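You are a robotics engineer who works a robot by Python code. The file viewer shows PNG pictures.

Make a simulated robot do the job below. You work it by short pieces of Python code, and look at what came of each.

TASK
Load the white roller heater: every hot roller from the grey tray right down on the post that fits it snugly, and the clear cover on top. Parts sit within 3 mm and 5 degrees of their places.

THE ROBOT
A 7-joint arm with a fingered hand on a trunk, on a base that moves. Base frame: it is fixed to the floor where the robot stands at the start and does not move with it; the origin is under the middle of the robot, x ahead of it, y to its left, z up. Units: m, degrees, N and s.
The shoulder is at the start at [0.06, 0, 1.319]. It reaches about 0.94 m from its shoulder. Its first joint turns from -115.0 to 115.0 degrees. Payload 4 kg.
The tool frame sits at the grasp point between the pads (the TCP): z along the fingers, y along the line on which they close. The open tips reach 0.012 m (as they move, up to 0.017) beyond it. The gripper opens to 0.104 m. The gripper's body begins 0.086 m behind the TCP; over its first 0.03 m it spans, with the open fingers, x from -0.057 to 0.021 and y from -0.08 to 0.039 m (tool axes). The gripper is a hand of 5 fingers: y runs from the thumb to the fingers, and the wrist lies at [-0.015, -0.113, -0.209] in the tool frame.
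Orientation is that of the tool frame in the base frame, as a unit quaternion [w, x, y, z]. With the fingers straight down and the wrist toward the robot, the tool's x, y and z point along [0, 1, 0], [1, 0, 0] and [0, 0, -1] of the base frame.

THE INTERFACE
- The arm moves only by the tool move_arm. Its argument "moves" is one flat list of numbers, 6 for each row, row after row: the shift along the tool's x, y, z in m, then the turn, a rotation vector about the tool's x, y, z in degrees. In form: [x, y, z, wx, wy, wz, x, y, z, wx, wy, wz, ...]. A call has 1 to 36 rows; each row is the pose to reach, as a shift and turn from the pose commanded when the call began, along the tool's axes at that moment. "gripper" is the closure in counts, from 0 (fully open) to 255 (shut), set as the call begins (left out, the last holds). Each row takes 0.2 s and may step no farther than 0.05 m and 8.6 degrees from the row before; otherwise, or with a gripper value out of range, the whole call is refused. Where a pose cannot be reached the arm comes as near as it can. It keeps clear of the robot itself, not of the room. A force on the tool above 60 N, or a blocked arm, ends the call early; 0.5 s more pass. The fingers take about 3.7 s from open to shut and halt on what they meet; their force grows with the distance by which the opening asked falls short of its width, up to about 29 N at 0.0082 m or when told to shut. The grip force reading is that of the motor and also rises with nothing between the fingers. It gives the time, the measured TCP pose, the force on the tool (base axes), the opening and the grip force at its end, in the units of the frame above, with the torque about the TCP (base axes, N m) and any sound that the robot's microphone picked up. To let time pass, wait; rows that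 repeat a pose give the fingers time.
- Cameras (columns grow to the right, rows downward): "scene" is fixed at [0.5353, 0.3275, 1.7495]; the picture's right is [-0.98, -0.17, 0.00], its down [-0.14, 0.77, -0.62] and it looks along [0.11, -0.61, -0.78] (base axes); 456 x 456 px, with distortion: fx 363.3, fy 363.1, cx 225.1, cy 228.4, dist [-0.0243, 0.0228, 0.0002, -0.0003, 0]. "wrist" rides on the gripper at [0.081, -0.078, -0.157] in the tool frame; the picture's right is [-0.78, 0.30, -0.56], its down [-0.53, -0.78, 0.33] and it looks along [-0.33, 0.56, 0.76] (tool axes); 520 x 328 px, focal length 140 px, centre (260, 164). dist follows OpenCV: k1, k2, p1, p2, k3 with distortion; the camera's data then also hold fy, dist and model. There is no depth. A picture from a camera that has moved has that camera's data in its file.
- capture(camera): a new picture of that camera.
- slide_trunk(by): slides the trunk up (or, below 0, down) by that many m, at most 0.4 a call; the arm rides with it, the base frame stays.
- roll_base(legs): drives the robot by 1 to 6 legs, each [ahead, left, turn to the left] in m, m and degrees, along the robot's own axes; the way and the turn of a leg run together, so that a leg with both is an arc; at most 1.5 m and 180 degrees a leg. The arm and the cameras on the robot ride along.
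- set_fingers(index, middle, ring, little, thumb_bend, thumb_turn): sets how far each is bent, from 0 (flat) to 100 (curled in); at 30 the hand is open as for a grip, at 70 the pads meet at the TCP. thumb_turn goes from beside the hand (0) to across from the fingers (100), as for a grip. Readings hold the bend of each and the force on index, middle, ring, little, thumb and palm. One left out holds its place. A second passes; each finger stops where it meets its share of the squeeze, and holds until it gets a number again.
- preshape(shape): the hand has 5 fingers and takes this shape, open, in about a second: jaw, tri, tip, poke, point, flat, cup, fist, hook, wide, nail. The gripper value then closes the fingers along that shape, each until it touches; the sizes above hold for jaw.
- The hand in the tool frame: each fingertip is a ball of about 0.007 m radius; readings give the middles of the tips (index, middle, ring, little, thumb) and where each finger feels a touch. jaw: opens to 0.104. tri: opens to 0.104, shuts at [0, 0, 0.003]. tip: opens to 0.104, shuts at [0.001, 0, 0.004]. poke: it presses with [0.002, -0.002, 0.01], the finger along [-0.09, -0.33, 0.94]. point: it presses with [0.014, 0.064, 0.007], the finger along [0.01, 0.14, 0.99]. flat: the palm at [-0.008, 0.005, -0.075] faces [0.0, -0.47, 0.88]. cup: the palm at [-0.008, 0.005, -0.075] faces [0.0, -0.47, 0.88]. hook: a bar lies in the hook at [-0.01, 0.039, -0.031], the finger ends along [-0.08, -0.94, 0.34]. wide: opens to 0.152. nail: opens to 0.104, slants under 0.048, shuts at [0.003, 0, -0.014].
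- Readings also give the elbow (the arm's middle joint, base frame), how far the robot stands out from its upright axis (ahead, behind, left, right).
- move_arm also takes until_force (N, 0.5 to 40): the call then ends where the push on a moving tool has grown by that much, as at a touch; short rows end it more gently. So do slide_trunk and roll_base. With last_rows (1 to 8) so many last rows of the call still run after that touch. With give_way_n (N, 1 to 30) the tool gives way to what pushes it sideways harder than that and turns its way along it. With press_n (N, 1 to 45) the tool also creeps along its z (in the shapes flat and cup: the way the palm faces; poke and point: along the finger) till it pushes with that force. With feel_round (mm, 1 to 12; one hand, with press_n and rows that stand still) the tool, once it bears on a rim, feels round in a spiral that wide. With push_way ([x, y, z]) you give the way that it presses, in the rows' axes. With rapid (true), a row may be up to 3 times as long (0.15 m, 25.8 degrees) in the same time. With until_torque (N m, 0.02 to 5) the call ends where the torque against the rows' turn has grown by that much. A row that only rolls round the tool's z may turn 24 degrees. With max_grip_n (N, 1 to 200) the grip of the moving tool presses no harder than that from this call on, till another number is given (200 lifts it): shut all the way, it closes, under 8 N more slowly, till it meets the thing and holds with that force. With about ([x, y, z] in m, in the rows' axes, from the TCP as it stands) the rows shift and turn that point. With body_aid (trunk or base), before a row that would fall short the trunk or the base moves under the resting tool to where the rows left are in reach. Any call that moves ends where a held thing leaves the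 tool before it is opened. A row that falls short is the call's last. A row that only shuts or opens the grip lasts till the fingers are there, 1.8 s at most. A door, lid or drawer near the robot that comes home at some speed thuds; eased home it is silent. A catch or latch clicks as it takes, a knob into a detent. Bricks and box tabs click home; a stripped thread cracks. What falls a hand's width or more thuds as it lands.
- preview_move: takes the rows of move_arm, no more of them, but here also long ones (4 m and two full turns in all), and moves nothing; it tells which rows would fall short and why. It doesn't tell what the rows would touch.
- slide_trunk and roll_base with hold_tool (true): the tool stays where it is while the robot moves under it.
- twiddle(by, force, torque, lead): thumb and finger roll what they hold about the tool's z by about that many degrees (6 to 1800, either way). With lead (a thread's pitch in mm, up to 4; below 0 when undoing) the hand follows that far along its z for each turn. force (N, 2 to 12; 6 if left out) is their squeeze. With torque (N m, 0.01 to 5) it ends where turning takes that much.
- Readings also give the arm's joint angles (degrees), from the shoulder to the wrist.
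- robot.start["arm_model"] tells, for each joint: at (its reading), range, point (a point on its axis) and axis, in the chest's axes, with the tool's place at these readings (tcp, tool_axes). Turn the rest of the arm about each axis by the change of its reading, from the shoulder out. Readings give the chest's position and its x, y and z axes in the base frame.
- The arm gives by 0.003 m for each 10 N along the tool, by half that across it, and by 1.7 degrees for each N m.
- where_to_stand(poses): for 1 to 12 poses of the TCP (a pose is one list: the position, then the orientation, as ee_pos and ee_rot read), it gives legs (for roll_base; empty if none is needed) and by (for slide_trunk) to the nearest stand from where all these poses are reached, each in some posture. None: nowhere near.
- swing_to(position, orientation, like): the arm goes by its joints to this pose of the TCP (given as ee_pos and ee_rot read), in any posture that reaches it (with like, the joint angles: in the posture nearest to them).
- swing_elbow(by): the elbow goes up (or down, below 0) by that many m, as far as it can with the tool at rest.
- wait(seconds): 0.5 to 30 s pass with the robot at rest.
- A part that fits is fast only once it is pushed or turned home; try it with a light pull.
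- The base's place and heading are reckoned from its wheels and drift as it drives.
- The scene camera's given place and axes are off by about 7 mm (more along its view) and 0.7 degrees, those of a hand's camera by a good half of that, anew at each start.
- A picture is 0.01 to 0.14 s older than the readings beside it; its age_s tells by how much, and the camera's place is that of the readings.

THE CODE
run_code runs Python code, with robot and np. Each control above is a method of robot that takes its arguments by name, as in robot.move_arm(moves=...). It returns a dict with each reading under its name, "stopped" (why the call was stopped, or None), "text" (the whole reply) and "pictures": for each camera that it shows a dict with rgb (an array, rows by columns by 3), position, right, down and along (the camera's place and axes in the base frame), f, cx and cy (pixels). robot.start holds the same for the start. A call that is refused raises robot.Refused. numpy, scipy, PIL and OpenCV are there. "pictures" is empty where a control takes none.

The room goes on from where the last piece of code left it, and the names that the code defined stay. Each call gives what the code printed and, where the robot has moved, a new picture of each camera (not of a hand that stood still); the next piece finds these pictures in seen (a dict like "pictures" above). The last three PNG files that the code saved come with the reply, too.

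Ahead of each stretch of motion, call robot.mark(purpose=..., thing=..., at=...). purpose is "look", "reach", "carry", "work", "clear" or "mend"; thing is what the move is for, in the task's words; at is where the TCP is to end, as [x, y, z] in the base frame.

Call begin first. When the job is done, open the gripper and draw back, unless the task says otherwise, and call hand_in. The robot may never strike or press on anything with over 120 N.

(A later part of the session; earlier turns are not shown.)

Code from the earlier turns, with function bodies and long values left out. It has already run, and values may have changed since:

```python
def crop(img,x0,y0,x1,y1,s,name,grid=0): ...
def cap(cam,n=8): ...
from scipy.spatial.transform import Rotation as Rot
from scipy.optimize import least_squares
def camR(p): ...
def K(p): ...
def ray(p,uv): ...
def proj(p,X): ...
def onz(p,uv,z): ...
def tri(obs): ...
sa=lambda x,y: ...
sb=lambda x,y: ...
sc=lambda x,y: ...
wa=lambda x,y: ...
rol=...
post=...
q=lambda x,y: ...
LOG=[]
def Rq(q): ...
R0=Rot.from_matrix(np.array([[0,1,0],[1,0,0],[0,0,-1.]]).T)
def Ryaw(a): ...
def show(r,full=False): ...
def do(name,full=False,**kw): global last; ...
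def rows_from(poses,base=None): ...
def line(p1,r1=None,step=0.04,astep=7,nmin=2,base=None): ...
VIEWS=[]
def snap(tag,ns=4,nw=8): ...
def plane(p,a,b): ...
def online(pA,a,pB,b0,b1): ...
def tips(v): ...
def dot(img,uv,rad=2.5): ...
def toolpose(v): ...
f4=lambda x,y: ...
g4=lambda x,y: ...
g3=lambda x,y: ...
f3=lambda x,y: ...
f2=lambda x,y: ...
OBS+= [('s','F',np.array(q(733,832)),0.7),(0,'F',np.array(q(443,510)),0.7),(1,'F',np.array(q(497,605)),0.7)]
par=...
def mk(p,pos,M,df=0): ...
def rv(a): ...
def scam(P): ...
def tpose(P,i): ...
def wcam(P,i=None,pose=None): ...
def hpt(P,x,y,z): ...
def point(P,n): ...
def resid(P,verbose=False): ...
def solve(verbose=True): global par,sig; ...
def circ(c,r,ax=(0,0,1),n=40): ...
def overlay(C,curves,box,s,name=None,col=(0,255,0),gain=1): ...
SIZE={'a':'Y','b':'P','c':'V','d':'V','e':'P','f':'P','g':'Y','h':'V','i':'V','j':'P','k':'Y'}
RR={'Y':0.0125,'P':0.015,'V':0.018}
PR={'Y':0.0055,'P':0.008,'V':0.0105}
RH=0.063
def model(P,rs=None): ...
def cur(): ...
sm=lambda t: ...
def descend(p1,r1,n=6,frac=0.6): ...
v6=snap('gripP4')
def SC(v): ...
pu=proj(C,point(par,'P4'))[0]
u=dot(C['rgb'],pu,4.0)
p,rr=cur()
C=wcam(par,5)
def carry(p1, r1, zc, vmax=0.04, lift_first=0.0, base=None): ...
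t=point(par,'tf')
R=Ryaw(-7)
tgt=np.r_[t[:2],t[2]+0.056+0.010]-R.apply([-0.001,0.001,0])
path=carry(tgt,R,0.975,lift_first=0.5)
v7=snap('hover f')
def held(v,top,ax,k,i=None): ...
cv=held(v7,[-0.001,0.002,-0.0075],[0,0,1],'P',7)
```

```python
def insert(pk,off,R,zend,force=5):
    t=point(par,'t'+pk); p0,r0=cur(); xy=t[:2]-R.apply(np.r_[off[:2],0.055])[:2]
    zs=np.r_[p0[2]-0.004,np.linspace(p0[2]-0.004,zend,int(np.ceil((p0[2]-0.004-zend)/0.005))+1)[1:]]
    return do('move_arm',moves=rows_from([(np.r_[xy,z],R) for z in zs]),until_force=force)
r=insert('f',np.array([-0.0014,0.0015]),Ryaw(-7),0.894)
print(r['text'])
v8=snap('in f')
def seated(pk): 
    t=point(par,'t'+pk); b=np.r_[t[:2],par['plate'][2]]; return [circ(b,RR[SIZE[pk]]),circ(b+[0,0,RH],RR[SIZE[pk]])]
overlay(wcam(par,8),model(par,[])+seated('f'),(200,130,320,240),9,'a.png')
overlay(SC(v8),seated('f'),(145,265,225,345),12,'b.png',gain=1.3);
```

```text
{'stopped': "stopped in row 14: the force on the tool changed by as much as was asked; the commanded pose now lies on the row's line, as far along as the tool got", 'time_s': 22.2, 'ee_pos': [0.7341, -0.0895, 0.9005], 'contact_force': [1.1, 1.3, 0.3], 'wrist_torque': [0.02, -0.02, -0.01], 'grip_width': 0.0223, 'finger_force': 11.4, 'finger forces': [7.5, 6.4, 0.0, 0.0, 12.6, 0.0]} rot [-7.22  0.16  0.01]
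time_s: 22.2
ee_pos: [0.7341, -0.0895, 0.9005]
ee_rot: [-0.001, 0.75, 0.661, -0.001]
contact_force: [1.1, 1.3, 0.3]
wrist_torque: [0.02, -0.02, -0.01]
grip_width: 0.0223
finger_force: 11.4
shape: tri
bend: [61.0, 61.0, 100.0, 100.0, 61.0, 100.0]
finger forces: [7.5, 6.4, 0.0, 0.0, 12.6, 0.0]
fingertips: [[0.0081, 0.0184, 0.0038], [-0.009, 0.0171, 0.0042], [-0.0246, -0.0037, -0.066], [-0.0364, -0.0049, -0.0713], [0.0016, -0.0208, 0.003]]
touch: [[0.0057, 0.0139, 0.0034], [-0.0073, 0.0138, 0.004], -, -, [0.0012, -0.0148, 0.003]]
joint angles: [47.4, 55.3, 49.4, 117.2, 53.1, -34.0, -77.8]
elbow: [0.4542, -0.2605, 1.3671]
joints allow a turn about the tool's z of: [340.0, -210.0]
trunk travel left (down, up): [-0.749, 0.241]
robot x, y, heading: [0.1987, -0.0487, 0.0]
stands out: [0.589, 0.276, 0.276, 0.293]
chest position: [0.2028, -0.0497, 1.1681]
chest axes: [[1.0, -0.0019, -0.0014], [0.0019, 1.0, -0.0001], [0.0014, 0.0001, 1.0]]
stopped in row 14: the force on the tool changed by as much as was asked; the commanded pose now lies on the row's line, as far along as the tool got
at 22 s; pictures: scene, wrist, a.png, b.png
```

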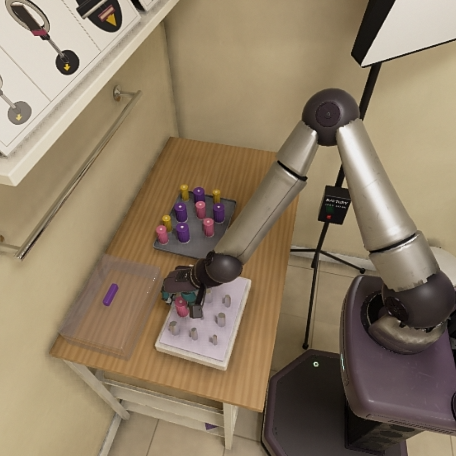

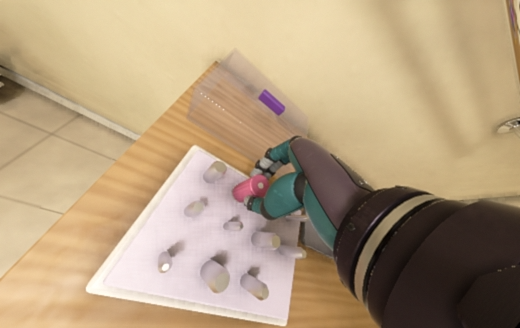

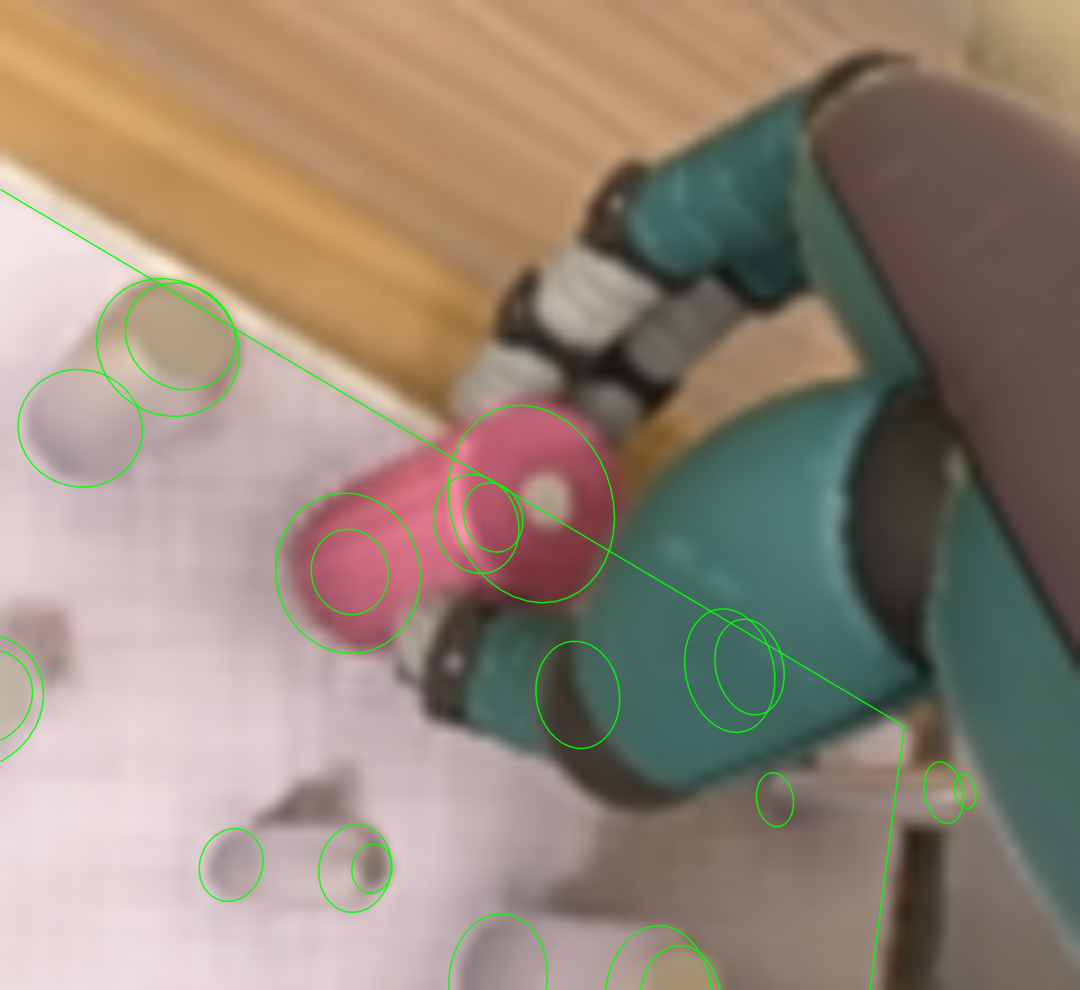

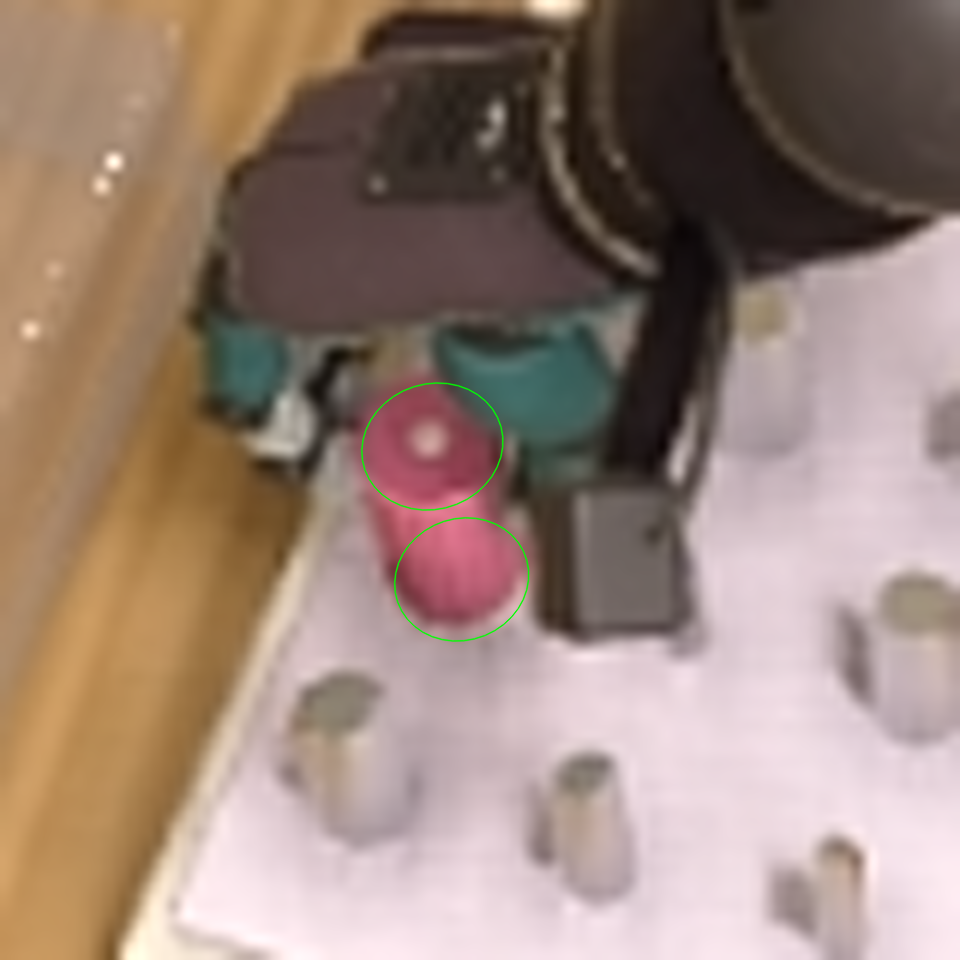

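```python
robot.mark(purpose='work',thing='pink hot roller',at=[0.734,-0.0895,0.899])
r=do('move_arm',moves=[0]*6*4,press_n=10,full=True)
v9=snap('pressed f')
for v in (v7,v8,v9): print(dot(v['w']['rgb'],(260.8,185.2),4.2),toolpose(v)[0])
for v in (v8,v9): print(dot(v['s']['rgb'],(145+428/12,265+440/12),2.5))
overlay(wcam(par,9),[],(130,130,330,310),6,'a.png');
```

```text
{'stopped': None, 'time_s': 23.1, 'ee_pos': [0.7341, -0.0894, 0.898], 'contact_force': [0.6, 0.8, 9.3], 'wrist_torque': [0.0, -0.03, -0.01], 'grip_width': 0.0236, 'finger_force': 12.3, 'finger forces': [8.0, 7.3, 0.1, 0.0, 13.8, 0.0]} rot [-7.22  0.09 -0.08]
time_s: 23.1
ee_pos: [0.7341, -0.0894, 0.898]
ee_rot: [0.0, 0.75, 0.661, -0.001]
contact_force: [0.6, 0.8, 9.3]
mean force: [0.87, 1.38, 6.17]
wrist_torque: [0.0, -0.03, -0.01]
grip_width: 0.0236
finger_force: 12.3
shape: tri
bend: [61.0, 61.0, 100.0, 100.0, 61.0, 100.0]
finger forces: [8.0, 7.3, 0.1, 0.0, 13.8, 0.0]
fingertips: [[0.0081, 0.0184, 0.0038], [-0.009, 0.0171, 0.0042], [-0.0246, -0.0037, -0.066], [-0.0364, -0.0049, -0.0713], [0.0016, -0.0208, 0.003]]
touch: [[0.0073, 0.0139, 0.0033], [-0.0065, 0.0142, 0.0037], -, -, [0.0016, -0.0163, 0.0023]]
joint angles: [47.4, 55.7, 49.4, 117.2, 52.2, -34.3, -77.2]
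elbow: [0.4563, -0.2622, 1.364]
joints allow a turn about the tool's z of: [340.0, -210.0]
trunk travel left (down, up): [-0.749, 0.241]
robot x, y, heading: [0.1987, -0.0487, 0.0]
stands out: [0.589, 0.276, 0.276, 0.294]
chest position: [0.2018, -0.0496, 1.1695]
chest axes: [[1.0, -0.002, -0.0009], [0.002, 1.0, -0.0001], [0.0009, 0.0001, 1.0]]
[260.5598 185.0849] [ 0.7344 -0.0884  0.9586]
[260.5357 185.2685] [ 0.7338 -0.0894  0.8999]
[261.0222 185.1259] [ 0.7342 -0.0895  0.898 ]
[180.7682 301.7205]
[180.8958 301.797 ]
at 23 s; pictures: scene, wrist, a.png
```

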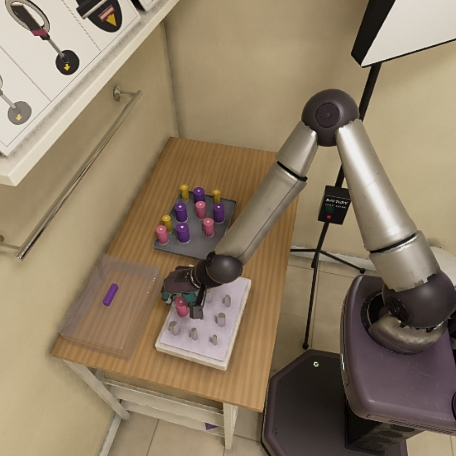

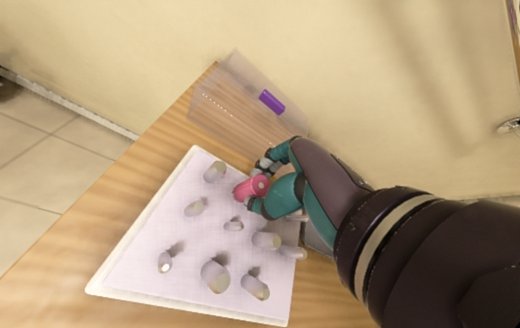

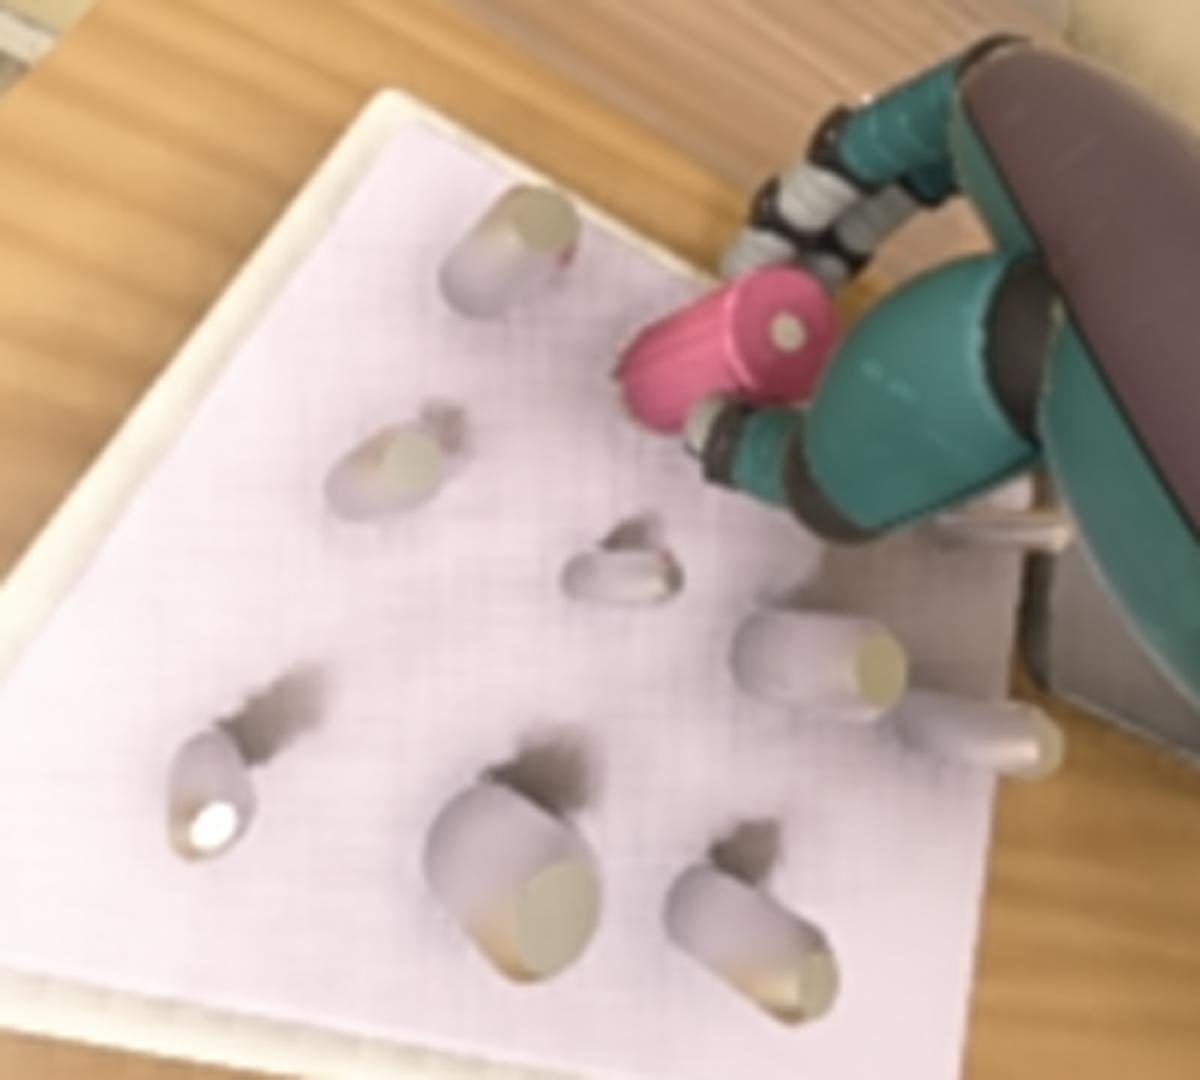

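```python
g9=lambda x,y:np.array((130+x/6,130+y/6))
for k,a in {'i':(544,218),'j':(416,459),'k':(213,826),'h':(556,915),'d':(880,672),'e':(819,983),'b':(1050,744)}.items(): OBS.append((9,'t'+k,g9(*a),0.4))
OBS.append((9,'Df',np.array([261.0222,185.1259]),0.15)); OBS.append(('s','Df',np.array([180.8958,301.797]),0.15)); par['Df']=np.array([0.735,-0.09,0.906])
solve(False); print(par['Df'],point(par,'tf'),par['plate'])
c0=wcam(par,9,pose=(np.zeros(3),Rot.identity()))
def onx(uv,x):
    o,d=ray(c0,uv); return o+d*(x-o[0])/d[0]
h=lambda x,y:(200+x/9,130+y/9)
print('DIP',onx(h(510,305),0.017),'PIP',onx(h(605,200),0.018),'thumb IP',onx(h(453,661),0.009),onx(h(453,661),0.012))
s7=lambda x,y:(145+x/12,255+y/12)
C7=wcam(par,7);p7,r7=tpose(par,7)
for nm,a,b in [('DIP',h(510,305),s7(235,462)),('PIP',h(605,200),s7(180,402))]:
    X,e=tri([(C7,a),(scam(par),b)]); print(nm,r7.inv().apply(X-p7),e)
```

```text
cost 40.55462320154657 287 106
wc [-0.0036 -0.0026 -0.0034  0.0309  0.0806  0.1425] +- [0.0011 0.0009 0.0017 0.1012 0.1039 0.1043]
heat [ 0.6789 -0.1125 -6.3116  0.0538  0.056   0.8934] +- [0.0008 0.0011 0.1078 0.0002 0.0001 0.0017]
rz [0.8628] +- [0.0018]
[ 0.736  -0.0918  0.9051] [ 0.7355 -0.0906  0.8934] [0.0852 0.1196 0.8421]
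DIP [ 0.017   0.0242 -0.0118] PIP [ 0.018   0.0336 -0.0331] thumb IP [ 0.009  -0.0308 -0.0181] [ 0.012  -0.033  -0.0243]
DIP [ 0.0124  0.0324 -0.0001] [np.float64(0.1), np.float64(0.1)]
PIP [ 0.0158  0.0385 -0.0274] [np.float64(0.4), np.float64(0.4)]
at 23 s; pictures: none, as the robot has not moved
```

```python
def fing(k,m):
    d=RR[k]-0.015; yf=0.018+1.09*d+m; yt=-0.020-d-m; S=[]
    for s in np.linspace(0,1,6):
        for x in (0.0085,-0.0093): S.append((x,yf+0.014*s,0.004-0.008*s,0.007+0.001*s))
        S.append((0,yt-0.015*s,0.003-0.012*s,0.007+0.0025*s))
    return np.array(S)
def clear(xy,k,yaw,m,cyl,off=(-0.0005,0.001,0)):
    S=fing(k,m); X=Ryaw(yaw).apply(S[:,:3]-off)+np.r_[xy,-0.007]; best=1
    for c,r,top in cyl:
        dr=np.maximum(np.linalg.norm(X[:,:2]-c,axis=1)-r,0); dz=np.maximum(X[:,2]-top,0); best=min(best,(np.hypot(dr,dz)-S[:,3]).min())
    return best*1e3
def plan(order,ys=(-80,-65,-52,-40,-30,-18,-6,6,20,38)):
    left=[k for k in rol if k!='P4']; done=['f']; print(ys)
    for k,p in order:
        assert SIZE[p]==k[0]
        left.remove(k)
        a=[clear(par[k],k[0],y,0.006,[(par[j],RR[j[0]],0) for j in left]) for y in ys]
        cyl=[(point(par,'t'+j)[:2],RR[SIZE[j]],0) if j in done else (point(par,'t'+j)[:2],PR[SIZE[j]],-0.011) for j in post if j!=p]
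        b=[clear(point(par,'t'+p)[:2],k[0],y,0.004,cyl) for y in ys]; done.append(p)
        print(k,p,np.minimum(a,99).round().astype(int),np.round(b).astype(int))
plan([('V3','c'),('Y2','a'),('V4','i'),('P2','j'),('V1','d'),('P1','b'),('Y1','g'),('V2','h'),('P3','e'),('Y3','k')])
plan([('V3','c'),('Y2','a'),('V4','i'),('V1','d'),('P2','b'),('Y1','g'),('P1','j'),('V2','h'),('P3','e'),('Y3','k')])
```

```text
(-80, -65, -52, -40, -30, -18, -6, 6, 20, 38)
V3 c [ 8  8  9  8  2 -2 -2 -2 -2  7] [-5  5 14 14  8  3  2  3  9  8]
Y2 a [28 22 15  8  3 -1 -1  1 -2  3] [-5  3 11 17 12  8  6  7 12  6]
V4 i [20 15  8  4  5  5  3  2  3  3] [-6 -1  7 15 10  5  3  5 11 16]
P2 j [19 19 19 19 22 27 33 41 48 56] [ 9 11  4 -3 -7 -8 -5 -8 -6  3]
V1 d [-4 -4  2 -1 -5 -6 -5 -6  0 13] [ 4  8  4 -4 -8 -8 -8 -8 -8  3]
P1 b [41 34 29 22 15  9  4  3  4  3] [-6  2  9  3 -1 -3  0 -3  0  5]
Y1 g [26 29 35 42 48 56 64 61 56 46] [-3  0  5  1 -2 -3  0 -3 -1  6]
V2 h [19 31 39 46 41 36 30 22 13  4] [ 4  8  9  1 -4 -6 -3 -6 -2  8]
P3 e [-8 -6  2  9 14 19 24 29 25 15] [-6  2  4 -3 -7 -8 -5 -8 -6  3]
Y3 k [99 99 99 99 99 99 99 99 99 99] [-3  0  5  1 -2 -3  0 -3 -1  6]
(-80, -65, -52, -40, -30, -18, -6, 6, 20, 38)
V3 c [ 8  8  9  8  2 -2 -2 -2 -2  7] [-5  5 14 14  8  3  2  3  9  8]
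Y2 a [28 22 15  8  3 -1 -1  1 -2  3] [-5  3 11 17 12  8  6  7 12  6]
V4 i [20 15  8  4  5  5  3  2  3  3] [-6 -1  7 15 10  5  3  5 11 16]
V1 d [-4 -4  2 -1 -5 -6 -5 -6  0 13] [ 4  8  4 -4 -8 -8 -8 -8 -8  3]
P2 b [19 19 19 19 22 27 33 41 48 56] [-6  2  9  3 -1 -3  0 -3  0  5]
Y1 g [26 29 35 39 40 45 51 58 56 46] [-3  0  5  1 -2 -3  0 -3 -1  6]
P1 j [41 34 29 22 15  9  4  3  4  3] [-1  3  4 -3 -7 -8 -5 -8 -6  3]
V2 h [19 31 39 46 41 36 30 22 13  4] [ 4  8  9  1 -4 -6 -3 -6 -2  8]
P3 e [-8 -6  2  9 14 19 24 29 25 15] [-6  2  4 -3 -7 -8 -5 -8 -6  3]
Y3 k [99 99 99 99 99 99 99 99 99 99] [-3  0  5  1 -2 -3  0 -3 -1  6]
at 23 s; pictures: none, as the robot has not moved
```

```python
ORDER=[('P2','b'),('V3','c'),('Y2','a'),('V4','d'),('P3','e'),('Y3','g'),('V2','i'),('P1','j'),('V1','h'),('Y1','k')]
plan(ORDER,ys=(-60,-56,-52,-48,-44))
R=Ryaw(-52)
P=[(np.r_[point(par,'tf')[:2],0.94],Ryaw(-7))]
for k,p in ORDER: P+=[(np.r_[par[k],0.856],R),(np.r_[point(par,'t'+p)[:2],0.96],R)]
print(robot.preview_move(moves=rows_from(P[:11]))['text'])
print(robot.preview_move(moves=rows_from(P[11:20]))['text'])
```

```text
(-60, -56, -52, -48, -44)
P2 b [19 20 19 19 19] [16 19 17 15 13]
V3 c [ 8  8  9 10 11] [ 8 11 14 17 16]
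Y2 a [20 18 15 13 11] [ 6  9 11 12  9]
V4 d [12 10  8  6  5] [ 2  5  4  1 -2]
P3 e [-3 -1  2  4  7] [ 8  6  4  1 -1]
Y3 g [21 23 25 27 28] [1 3 5 5 3]
V2 i [32 33 35 37 36] [ 2  5  7 10 13]
P1 j [0 0 0 1 3] [ 6  6  4  1 -1]
V1 h [13 10  7  4  2] [2 5 7 6 4]
Y1 k [99 99 99 99 99] [1 3 5 5 3]
every row is in reach
fingertips at the last pose, as now bent (base frame): [[0.64, -0.145, 0.953], [0.626, -0.155, 0.953], [0.6, -0.147, 1.023], [0.59, -0.154, 1.028], [0.61, -0.118, 0.954]]
every row is in reach
fingertips at the last pose, as now bent (base frame): [[0.868, -0.549, 0.849], [0.854, -0.559, 0.849], [0.827, -0.552, 0.919], [0.817, -0.558, 0.924], [0.837, -0.522, 0.85]]
at 23 s; pictures: scene, wrist
```

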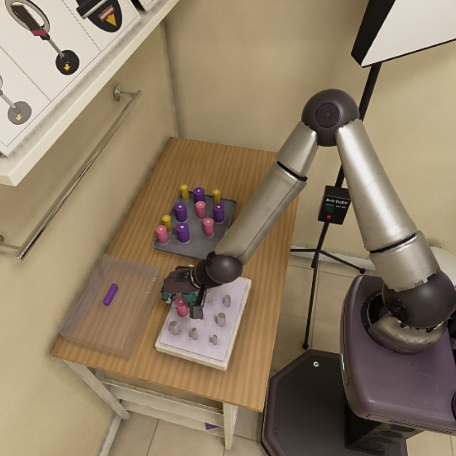

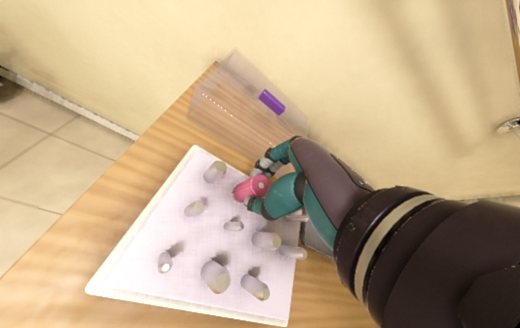

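```python
REL={'V':162,'P':177,'Y':192}; PRE={'V':151,'P':166,'Y':181}
GC=np.array([-0.0008,0.001,0]); DONE=['f']; LEFT=[k for k,_ in ORDER]
def release(k,up=0.0):
    p,_=cur(); robot.mark(purpose='clear',thing=NAME[k],at=[p[0],p[1],p[2]+0.03])
    return do('move_arm',moves=[0,0,-up,0,0,0]*(2 if up else 1),gripper=REL[k])
NAME={'V':'purple hot roller','P':'pink hot roller','Y':'yellow hot roller'}
def reach(k,yaw):
    R=Ryaw(yaw); tgt=np.r_[par[k],0.856]-R.apply(GC); p0,r0=cur(); d=(R*r0.inv()).as_rotvec()
    L=np.linalg.norm((tgt-p0)[:2]); Ta=max(1.5*L/0.043,1.5*np.degrees(np.linalg.norm(d))/7.8); ta=2.0; T=ta+Ta+2.5; n=int(np.ceil(T)); path=[]
    from scipy.interpolate import PchipInterpolator as PI
    zf=PI([-1,0,ta,ta+1.5,ta+0.5*Ta,ta+Ta-0.3,T,T+1],[p0[2],p0[2],p0[2]+0.028,0.942,0.942,0.886,tgt[2],tgt[2]])
    for t in np.arange(1,n+1)/n*T:
        a=sm((t-ta)/Ta); path.append((np.r_[p0[:2]+(tgt-p0)[:2]*a,zf(t)],Rot.from_rotvec(d*a)*r0))
    robot.mark(purpose='reach',thing=NAME[k[0]],at=tgt.tolist())
    r=do('move_arm',moves=rows_from(path),gripper=PRE[k[0]]); print('elbow',r['elbow'],r['joint angles'],r['chest position'])
    v=snap('at '+k); i=len(VIEWS)-1; C=wcam(par,i); pu=proj(C,point(par,k))[0]; u=dot(C['rgb'],pu,4.2); p,rr=cur()
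    e=rr.inv().apply(onz(C,u,par['rz'][0])-p); print('view',i,'pred',pu,'seen',u,'roller in tool',e,'pose err',p-tgt)
    overlay(C,model(par,LEFT),(200,130,320,240),8,'a.png'); v['dot']=u
    return e
r=release('P',0.003)
e=reach('P2',-52)
overlay(wcam(par,len(VIEWS)-1),model(par,LEFT)+seated('f'),(0,0,330,328),3.3,'b.png');
```

```text
{'stopped': None, 'time_s': 24.1, 'ee_pos': [0.7346, -0.09, 0.8976], 'contact_force': [-0.8, 0.2, 0.0], 'wrist_torque': [-0.01, 0.03, 0.01], 'grip_width': 0.0294, 'finger_force': 0.0, 'finger forces': [0.0, 0.0, 0.0, 0.0, 0.0, 0.1]} rot [-7.22  0.32  0.02]
{'stopped': None, 'time_s': 28.5, 'ee_pos': [0.7361, -0.3983, 0.8548], 'contact_force': [-0.9, 0.4, 0.4], 'wrist_torque': [0.02, 0.0, -0.03], 'grip_width': 0.0346, 'finger_force': 0.1, 'finger forces': [0.1, 0.0, 0.1, 0.0, 0.1, 0.0]} rot [-51.93  -0.07  -0.22]
elbow [0.4229, -0.3179, 1.3299] [58.8, 62.7, 34.2, 92.3, 67.5, -32.1, -75.9] [0.2025, -0.0504, 1.1688]
view 10 pred [261.4241 187.3943] seen [262.4799 187.835 ] roller in tool [-0.0052 -0.0003 -0.0079] pose err [ 0.0031  0.0004 -0.001 ]
at 28 s; pictures: scene, wrist, a.png, b.png
```

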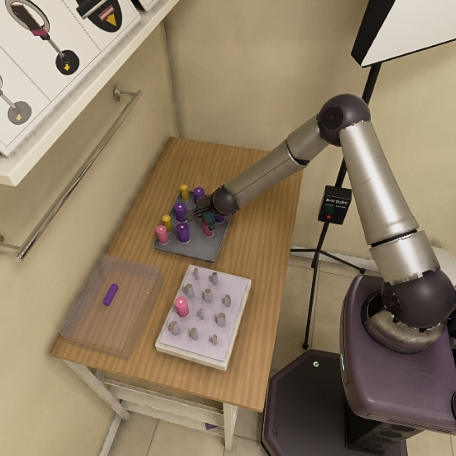

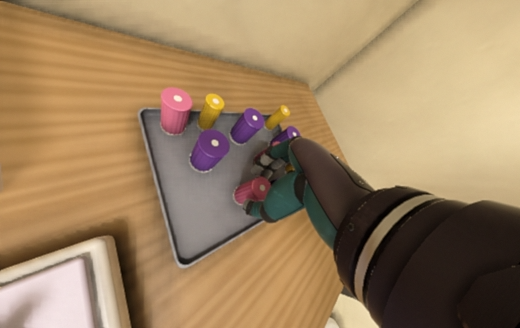

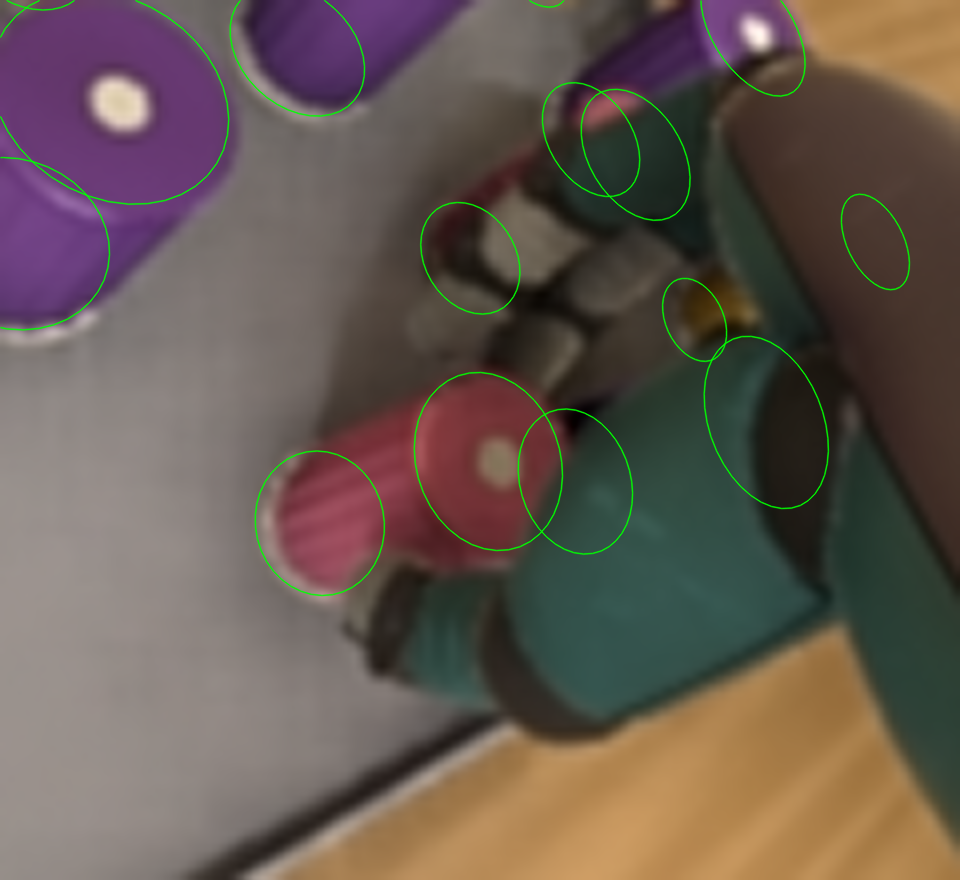

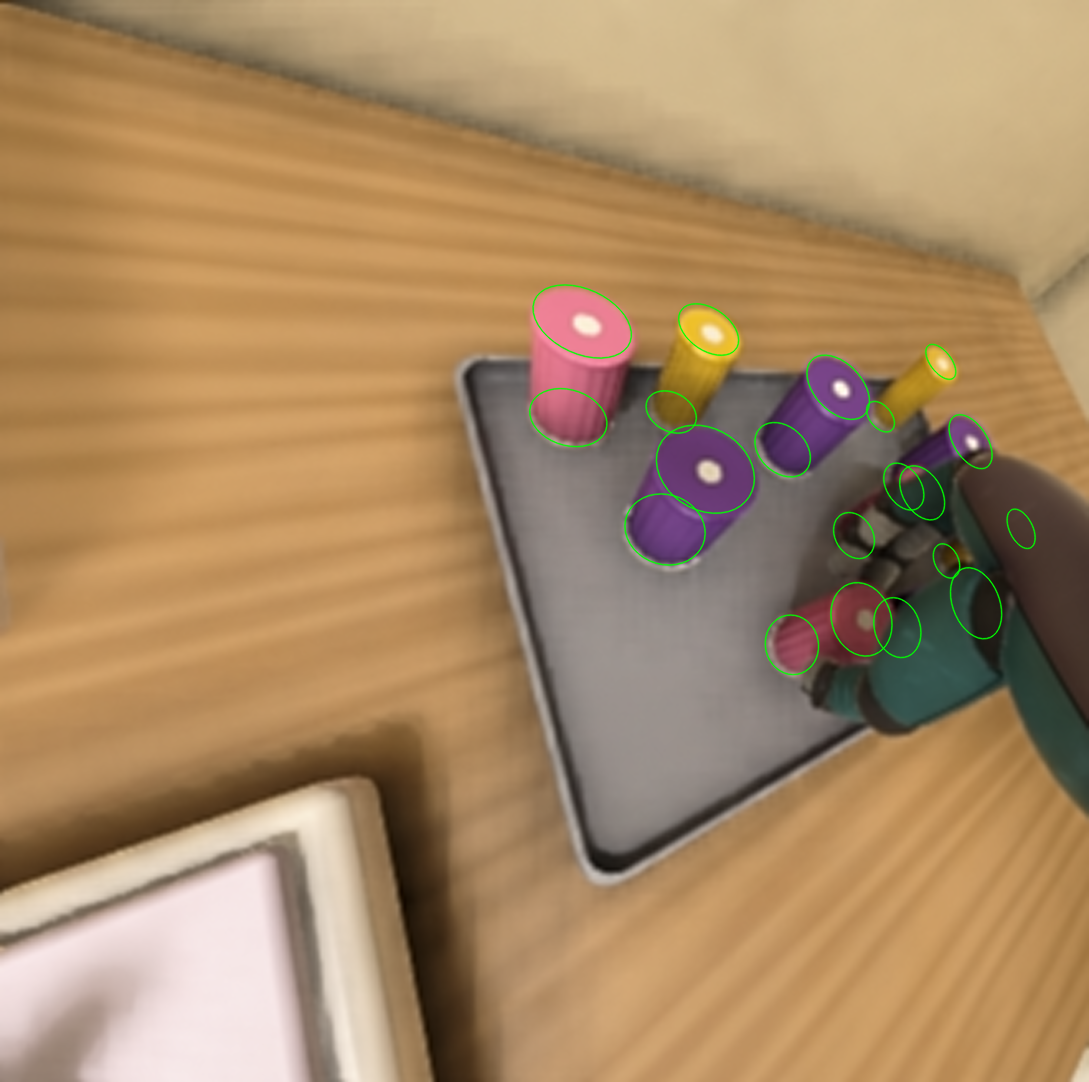

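```python
def adddots(i,ks,rad=None):
    C=wcam(par,i)
    for k in ks:
        X=point(par,k); dep=(X-C['position'])@C['along']; OBS.append((i,k,dot(C['rgb'],proj(C,X)[0]+[0.5,0.3],max(3,140*0.0045/dep+1.2)),0.15))
adddots(10,['P2','P3','Y3','V4','V2','Y1','V1'])
OBS.append((10,'pc0',np.array((272/3.3,849/3.3)),0.6))
solve(False)
p,rr=tpose(par,10); print('roller in tool',rr.inv().apply(point(par,'P2')-p),par['v10'])
# reconstruct the commanded poses since the base stopped
i0=[i for i,l in enumerate(LOG) if l[0]=='roll_base'][0]
def chain(x,verbose=False):
    p=np.array(LOG[i0][2]['ee_pos'])+x[:3]; r=rv(x[3:6])*R0; E=[]; j=6
    for n,kw,res in LOG[i0+1:]:
        if n=='move_arm':
            m=np.array(kw['moves'][-6:],float); p=p+r.apply(m[:3]); r=r*rv(m[3:])
            if res['stopped'] or 'press_n' in kw: p=p+[0,0,x[j]]; j+=1
        ep=np.array(res['ee_pos'])-p-np.array(res['contact_force'])*[.00015,.00015,.0003]*(np.linalg.norm(res['contact_force'])>2.5); er=(Rq(res['ee_rot'])*r.inv()).as_rotvec(degrees=True)
        E+=list(ep/0.0007)+list(er/0.2)
        if verbose: print((ep*1e3).round(1),er.round(2))
    return np.array(E),p,r
def fitchain(verbose=False):
    nz=sum(1 for n,kw,res in LOG[i0+1:] if n=='move_arm' and (res['stopped'] or 'press_n' in kw))
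    s=least_squares(lambda x:chain(x)[0],np.zeros(6+nz),x_scale='jac'); _,p,r=chain(s.x,verbose)
    if verbose: print(s.x,p,(r*R0.inv()).as_euler('zyx',degrees=True))
    return p,r
fitchain(True);
```

```text
cost 44.19407111228928 309 112
wc [-0.0029 -0.0033 -0.0047  0.0474  0.1027  0.172 ] +- [0.0008 0.0007 0.0013 0.0905 0.0939 0.1014]
heat [ 0.6782 -0.1118 -6.3421  0.0538  0.056   0.8947] +- [0.0006 0.0007 0.1042 0.0002 0.0001 0.0013]
rz [0.8641] +- [0.0014]
roller in tool [-0.0044 -0.0012 -0.0091] [ 0.0002  0.0001  0.0001  0.0181 -0.0191 -0.0192]
[-0.3  0.1  0.2] [-0.13  0.17  0.37]
[-0.4  0.1  0.4] [ 0.03 -0.03  0.14]
[-0.4  0.1  0.3] [ 0.03 -0.03  0.22]
[-0.7 -0.2 -0.8] [-0.04 -0.17  0.05]
[ 0. -0. -0.] [ 0.04 -0.01 -0.25]
[-0.  -0.1  0.9] [-0.05 -0.09 -0.25]
[ 0.5 -0.5  0.3] [ 0.05  0.15 -0.25]
[ 1.3  0.6 -1.1] [-0.19  0.09 -0.23]
[ 0.0005  0.0004  0.0003  0.1441  0.0013 -0.102   0.0054 -0.0062] [ 0.7348 -0.3989  0.8559] [-51.7038  -0.1685  -0.031 ]
at 28 s; pictures: none, as the robot has not moved
```

```python
def intool(u,z):
    c0=wcam(par,0,pose=(np.zeros(3),Rot.identity())); return onz(c0,u,z)
print('held dot was at',intool((260.56,185.08),0.856-par['rz'][0]))
GC=np.array([-0.0006,0.0005,0]); RH=0.063
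_rf=rows_from
def rows_from(poses,base=None): return _rf(poses,base or fitchain())
def grip(k,e):
    d=(np.array(e)-GC)[:2]; n=np.linalg.norm(d)
    if n>0.0022: do('move_arm',moves=[d[0],d[1],0,0,0,0]); d=d*0
    if n<0.0007: d=d*0
    r=do('move_arm',moves=[d[0],d[1],0,0,0,0]*(4 if d.any() else 1),gripper=255,max_grip_n=12)
    w=cap('wrist',4); print('held dot',dot(w['rgb'],(260.6,185.2),4.2),r.get('touch'))
    ff=r['finger forces']; assert ff[4]>7 and min(ff[:2])>2,ff
    LEFT.remove(k)
def tohover(k,pk,yaw,lift_first=0.5):
    t=point(par,'t'+pk); R=Ryaw(yaw); tgt=np.r_[t[:2],0.958]-R.apply(GC)
    robot.mark(purpose='carry',thing=NAME[k[0]],at=[tgt[0],tgt[1],0.899])
    path=carry(tgt,R,0.980,lift_first=lift_first,base=fitchain())
    r=do('move_arm',moves=rows_from(path)); print('elbow',r['elbow'],r['joint angles'],r.get('touch'))
    v=snap('hover '+pk); i=len(VIEWS)-1; u=dot(v['w']['rgb'],(260.6,185.2),4.2); top=intool(u,0.856-par['rz'][0]); print('view',i,'dot',u,top,'pose err',cur()[0]-tgt)
    cv=held(v,top,[0,0,1],k[0],i)
    overlay(wcam(par,i),cv,(215,155,295,225),12,'a.png')
    overlay(wcam(par,i),model(par,[]),(60,60,330,320),4,'b.png')
    c=proj(scam(par),t)[0].astype(int); overlay(SC(v),cv,(c[0]-40,c[1]-50,c[0]+40,c[1]+20),8,'c.png',gain=1.3)
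    return top
grip('P2',[-0.0044,-0.0012,0])
top=tohover('P2','b',-52,0.6)
```

```text
held dot was at [-0.0009  0.0014 -0.0081]
{'stopped': None, 'time_s': 29.2, 'ee_pos': [0.7314, -0.3996, 0.8561], 'contact_force': [0.4, 0.3, -0.4], 'wrist_torque': [-0.04, -0.01, 0.03], 'grip_width': 0.0346, 'finger_force': 0.0, 'finger forces': [0.0, 0.0, 0.1, 0.1, 0.0, 0.1]} rot [-51.93  -0.07  -0.22]
{'stopped': None, 'time_s': 30.4, 'ee_pos': [0.7311, -0.3995, 0.8559], 'contact_force': [-0.1, 0.7, 0.5], 'wrist_torque': [-0.02, -0.06, 0.04], 'grip_width': 0.0255, 'finger_force': 7.9, 'finger forces': [5.1, 5.5, 0.0, 0.0, 10.5, 0.0]} rot [-51.93  -0.07  -0.22]
held dot [260.8114 184.9847] [[0.0075, 0.0155, 0.0037], [-0.0074, 0.0132, 0.0039], None, None, [-0.0004, -0.0152, 0.0035]]
{'stopped': None, 'time_s': 34.4, 'ee_pos': [0.6688, -0.1946, 0.9592], 'contact_force': [-0.7, 0.5, -1.0], 'wrist_torque': [-0.01, -0.05, -0.02], 'grip_width': 0.0255, 'finger_force': 8.5, 'finger forces': [4.4, 4.3, 0.0, 0.0, 8.5, 0.1]} rot [-51.93   0.03  -0.25]
elbow [0.398, -0.2117, 1.4477] [49.9, 37.5, 45.3, 123.7, 78.0, -45.6, -56.4] [[0.0066, 0.0146, 0.0042], [-0.0081, 0.0141, 0.004], None, None, [-0.0018, -0.0151, 0.0029]]
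view 11 dot [260.8908 185.0346] [-0.0013  0.0018 -0.0081] pose err [-0.0004 -0.0004  0.0005]
at 34 s; pictures: scene, wrist, a.png, b.png, c.png
```

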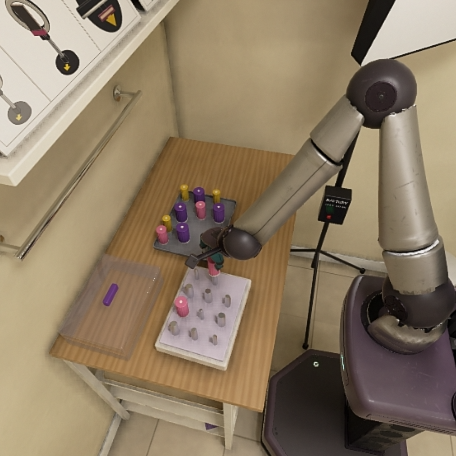

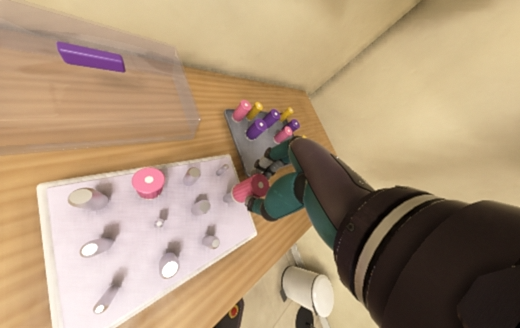

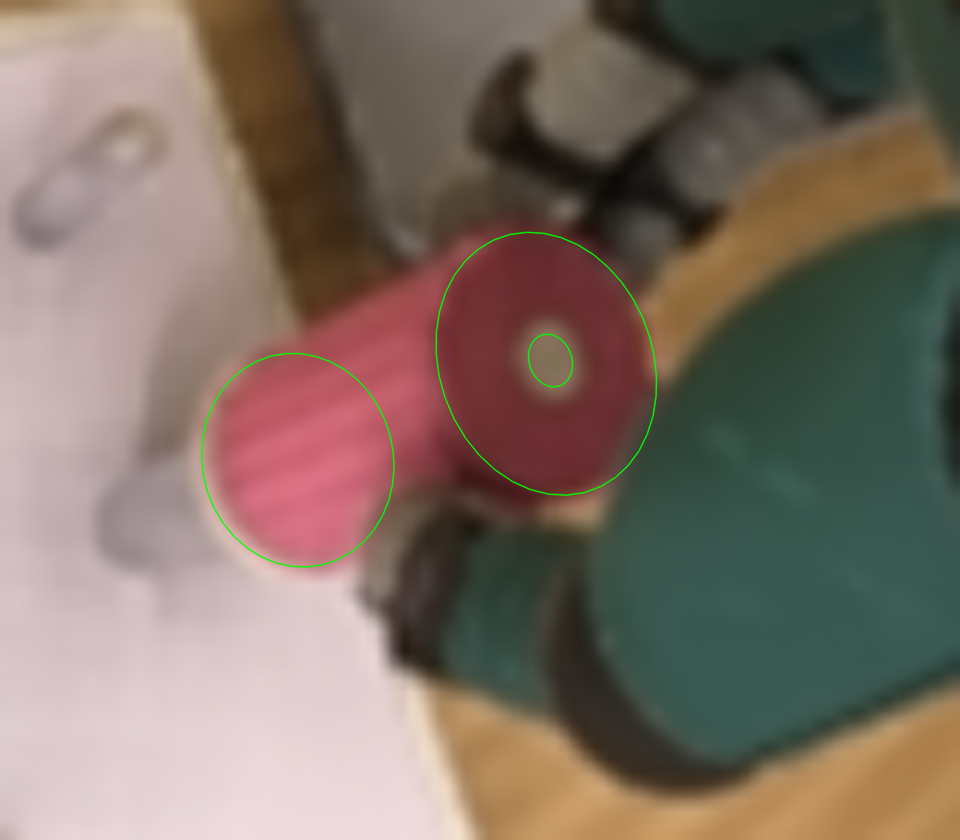

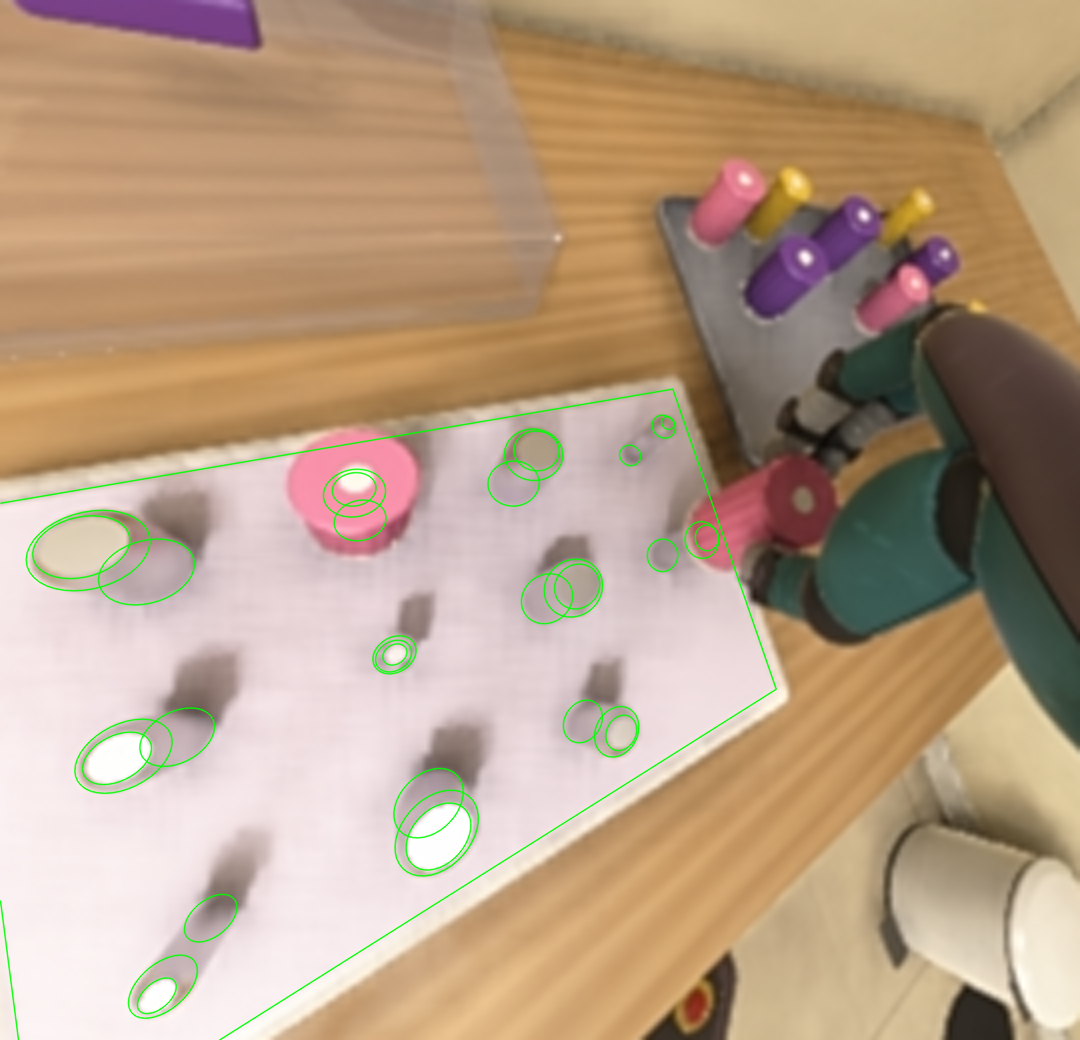

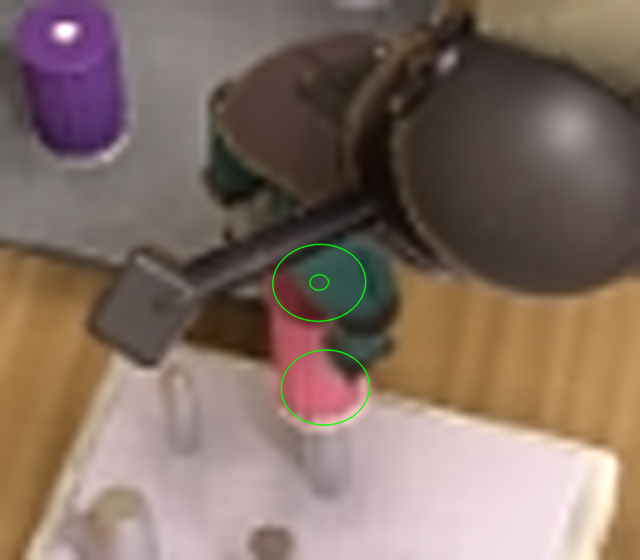

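```python
GC=np.array([-0.0008,0.001,0])
def insert(pk,off,yaw,zend=0.893,force=5):
    R=Ryaw(yaw); t=point(par,'t'+pk); pc,rc=fitchain(); pm,rm=cur()
    xy=t[:2]-R.apply(np.r_[off[:2],0.055])[:2]-0.5*(pm-pc)[:2]
    zs=np.r_[np.linspace(pc[2]-0.004,zend,int(np.ceil((pc[2]-0.004-zend)/0.005))+1)]
    r=do('move_arm',moves=rows_from([(np.r_[xy,z],R) for z in zs]),until_force=force)
    v=snap('in '+pk,2,4); u=dot(v['w']['rgb'],(260.6,185.2),4.2); z=cur()[0][2]
    ok=bool(r['stopped']) and z<0.9015 and np.linalg.norm(u-[260.7,185.1])<1.6
    print('z',z,'dot',u,'ok',ok,r.get('sound'))
    overlay(wcam(par,len(VIEWS)-1),seated(pk),(150,110,330,290),5,'b.png')
    if ok: DONE.append(pk)
    return ok
if insert('b',GC,-52):
    release('P'); e=reach('V3',-50)
```

```text
{'stopped': "stopped in row 14: the force on the tool changed by as much as was asked; the commanded pose now lies on the row's line, as far along as the tool got", 'time_s': 37.9, 'ee_pos': [0.669, -0.1932, 0.8994], 'contact_force': [0.0, 0.6, 0.8], 'wrist_torque': [0.0, 0.0, 0.0], 'grip_width': 0.0257, 'finger_force': 10.0, 'finger forces': [5.0, 4.5, 0.0, 0.1, 9.6, 0.0]} rot [-51.93   0.03  -0.25]
z 0.8989245287377119 dot [260.9488 185.1994] ok True None
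{'stopped': None, 'time_s': 39.1, 'ee_pos': [0.669, -0.1938, 0.8979], 'contact_force': [-1.0, 0.6, -0.5], 'wrist_torque': [0.0, -0.01, 0.04], 'grip_width': 0.032, 'finger_force': 0.1, 'finger forces': [0.0, 0.0, 0.0, 0.1, 0.0, 0.0]} rot [-51.93   0.03  -0.25]
{'stopped': None, 'time_s': 43.3, 'ee_pos': [0.7107, -0.4662, 0.8548], 'contact_force': [0.3, 0.3, 0.0], 'wrist_torque': [0.01, 0.0, 0.03], 'grip_width': 0.0431, 'finger_force': 0.0, 'finger forces': [0.0, 0.1, 0.0, 0.1, 0.0, 0.0]} rot [-50.01   0.11  -0.04]
elbow [0.4034, -0.3272, 1.3286] [62.9, 63.0, 29.3, 87.0, 72.6, -22.2, -86.8] [0.2023, -0.0505, 1.1704]
view 13 pred [261.0108 184.4791] seen [261.2444 184.6106] roller in tool [-0.0008  0.0018 -0.0097] pose err [-0.0008  0.0003 -0.0016]
at 43 s; pictures: scene, wrist, b.png, a.png
```

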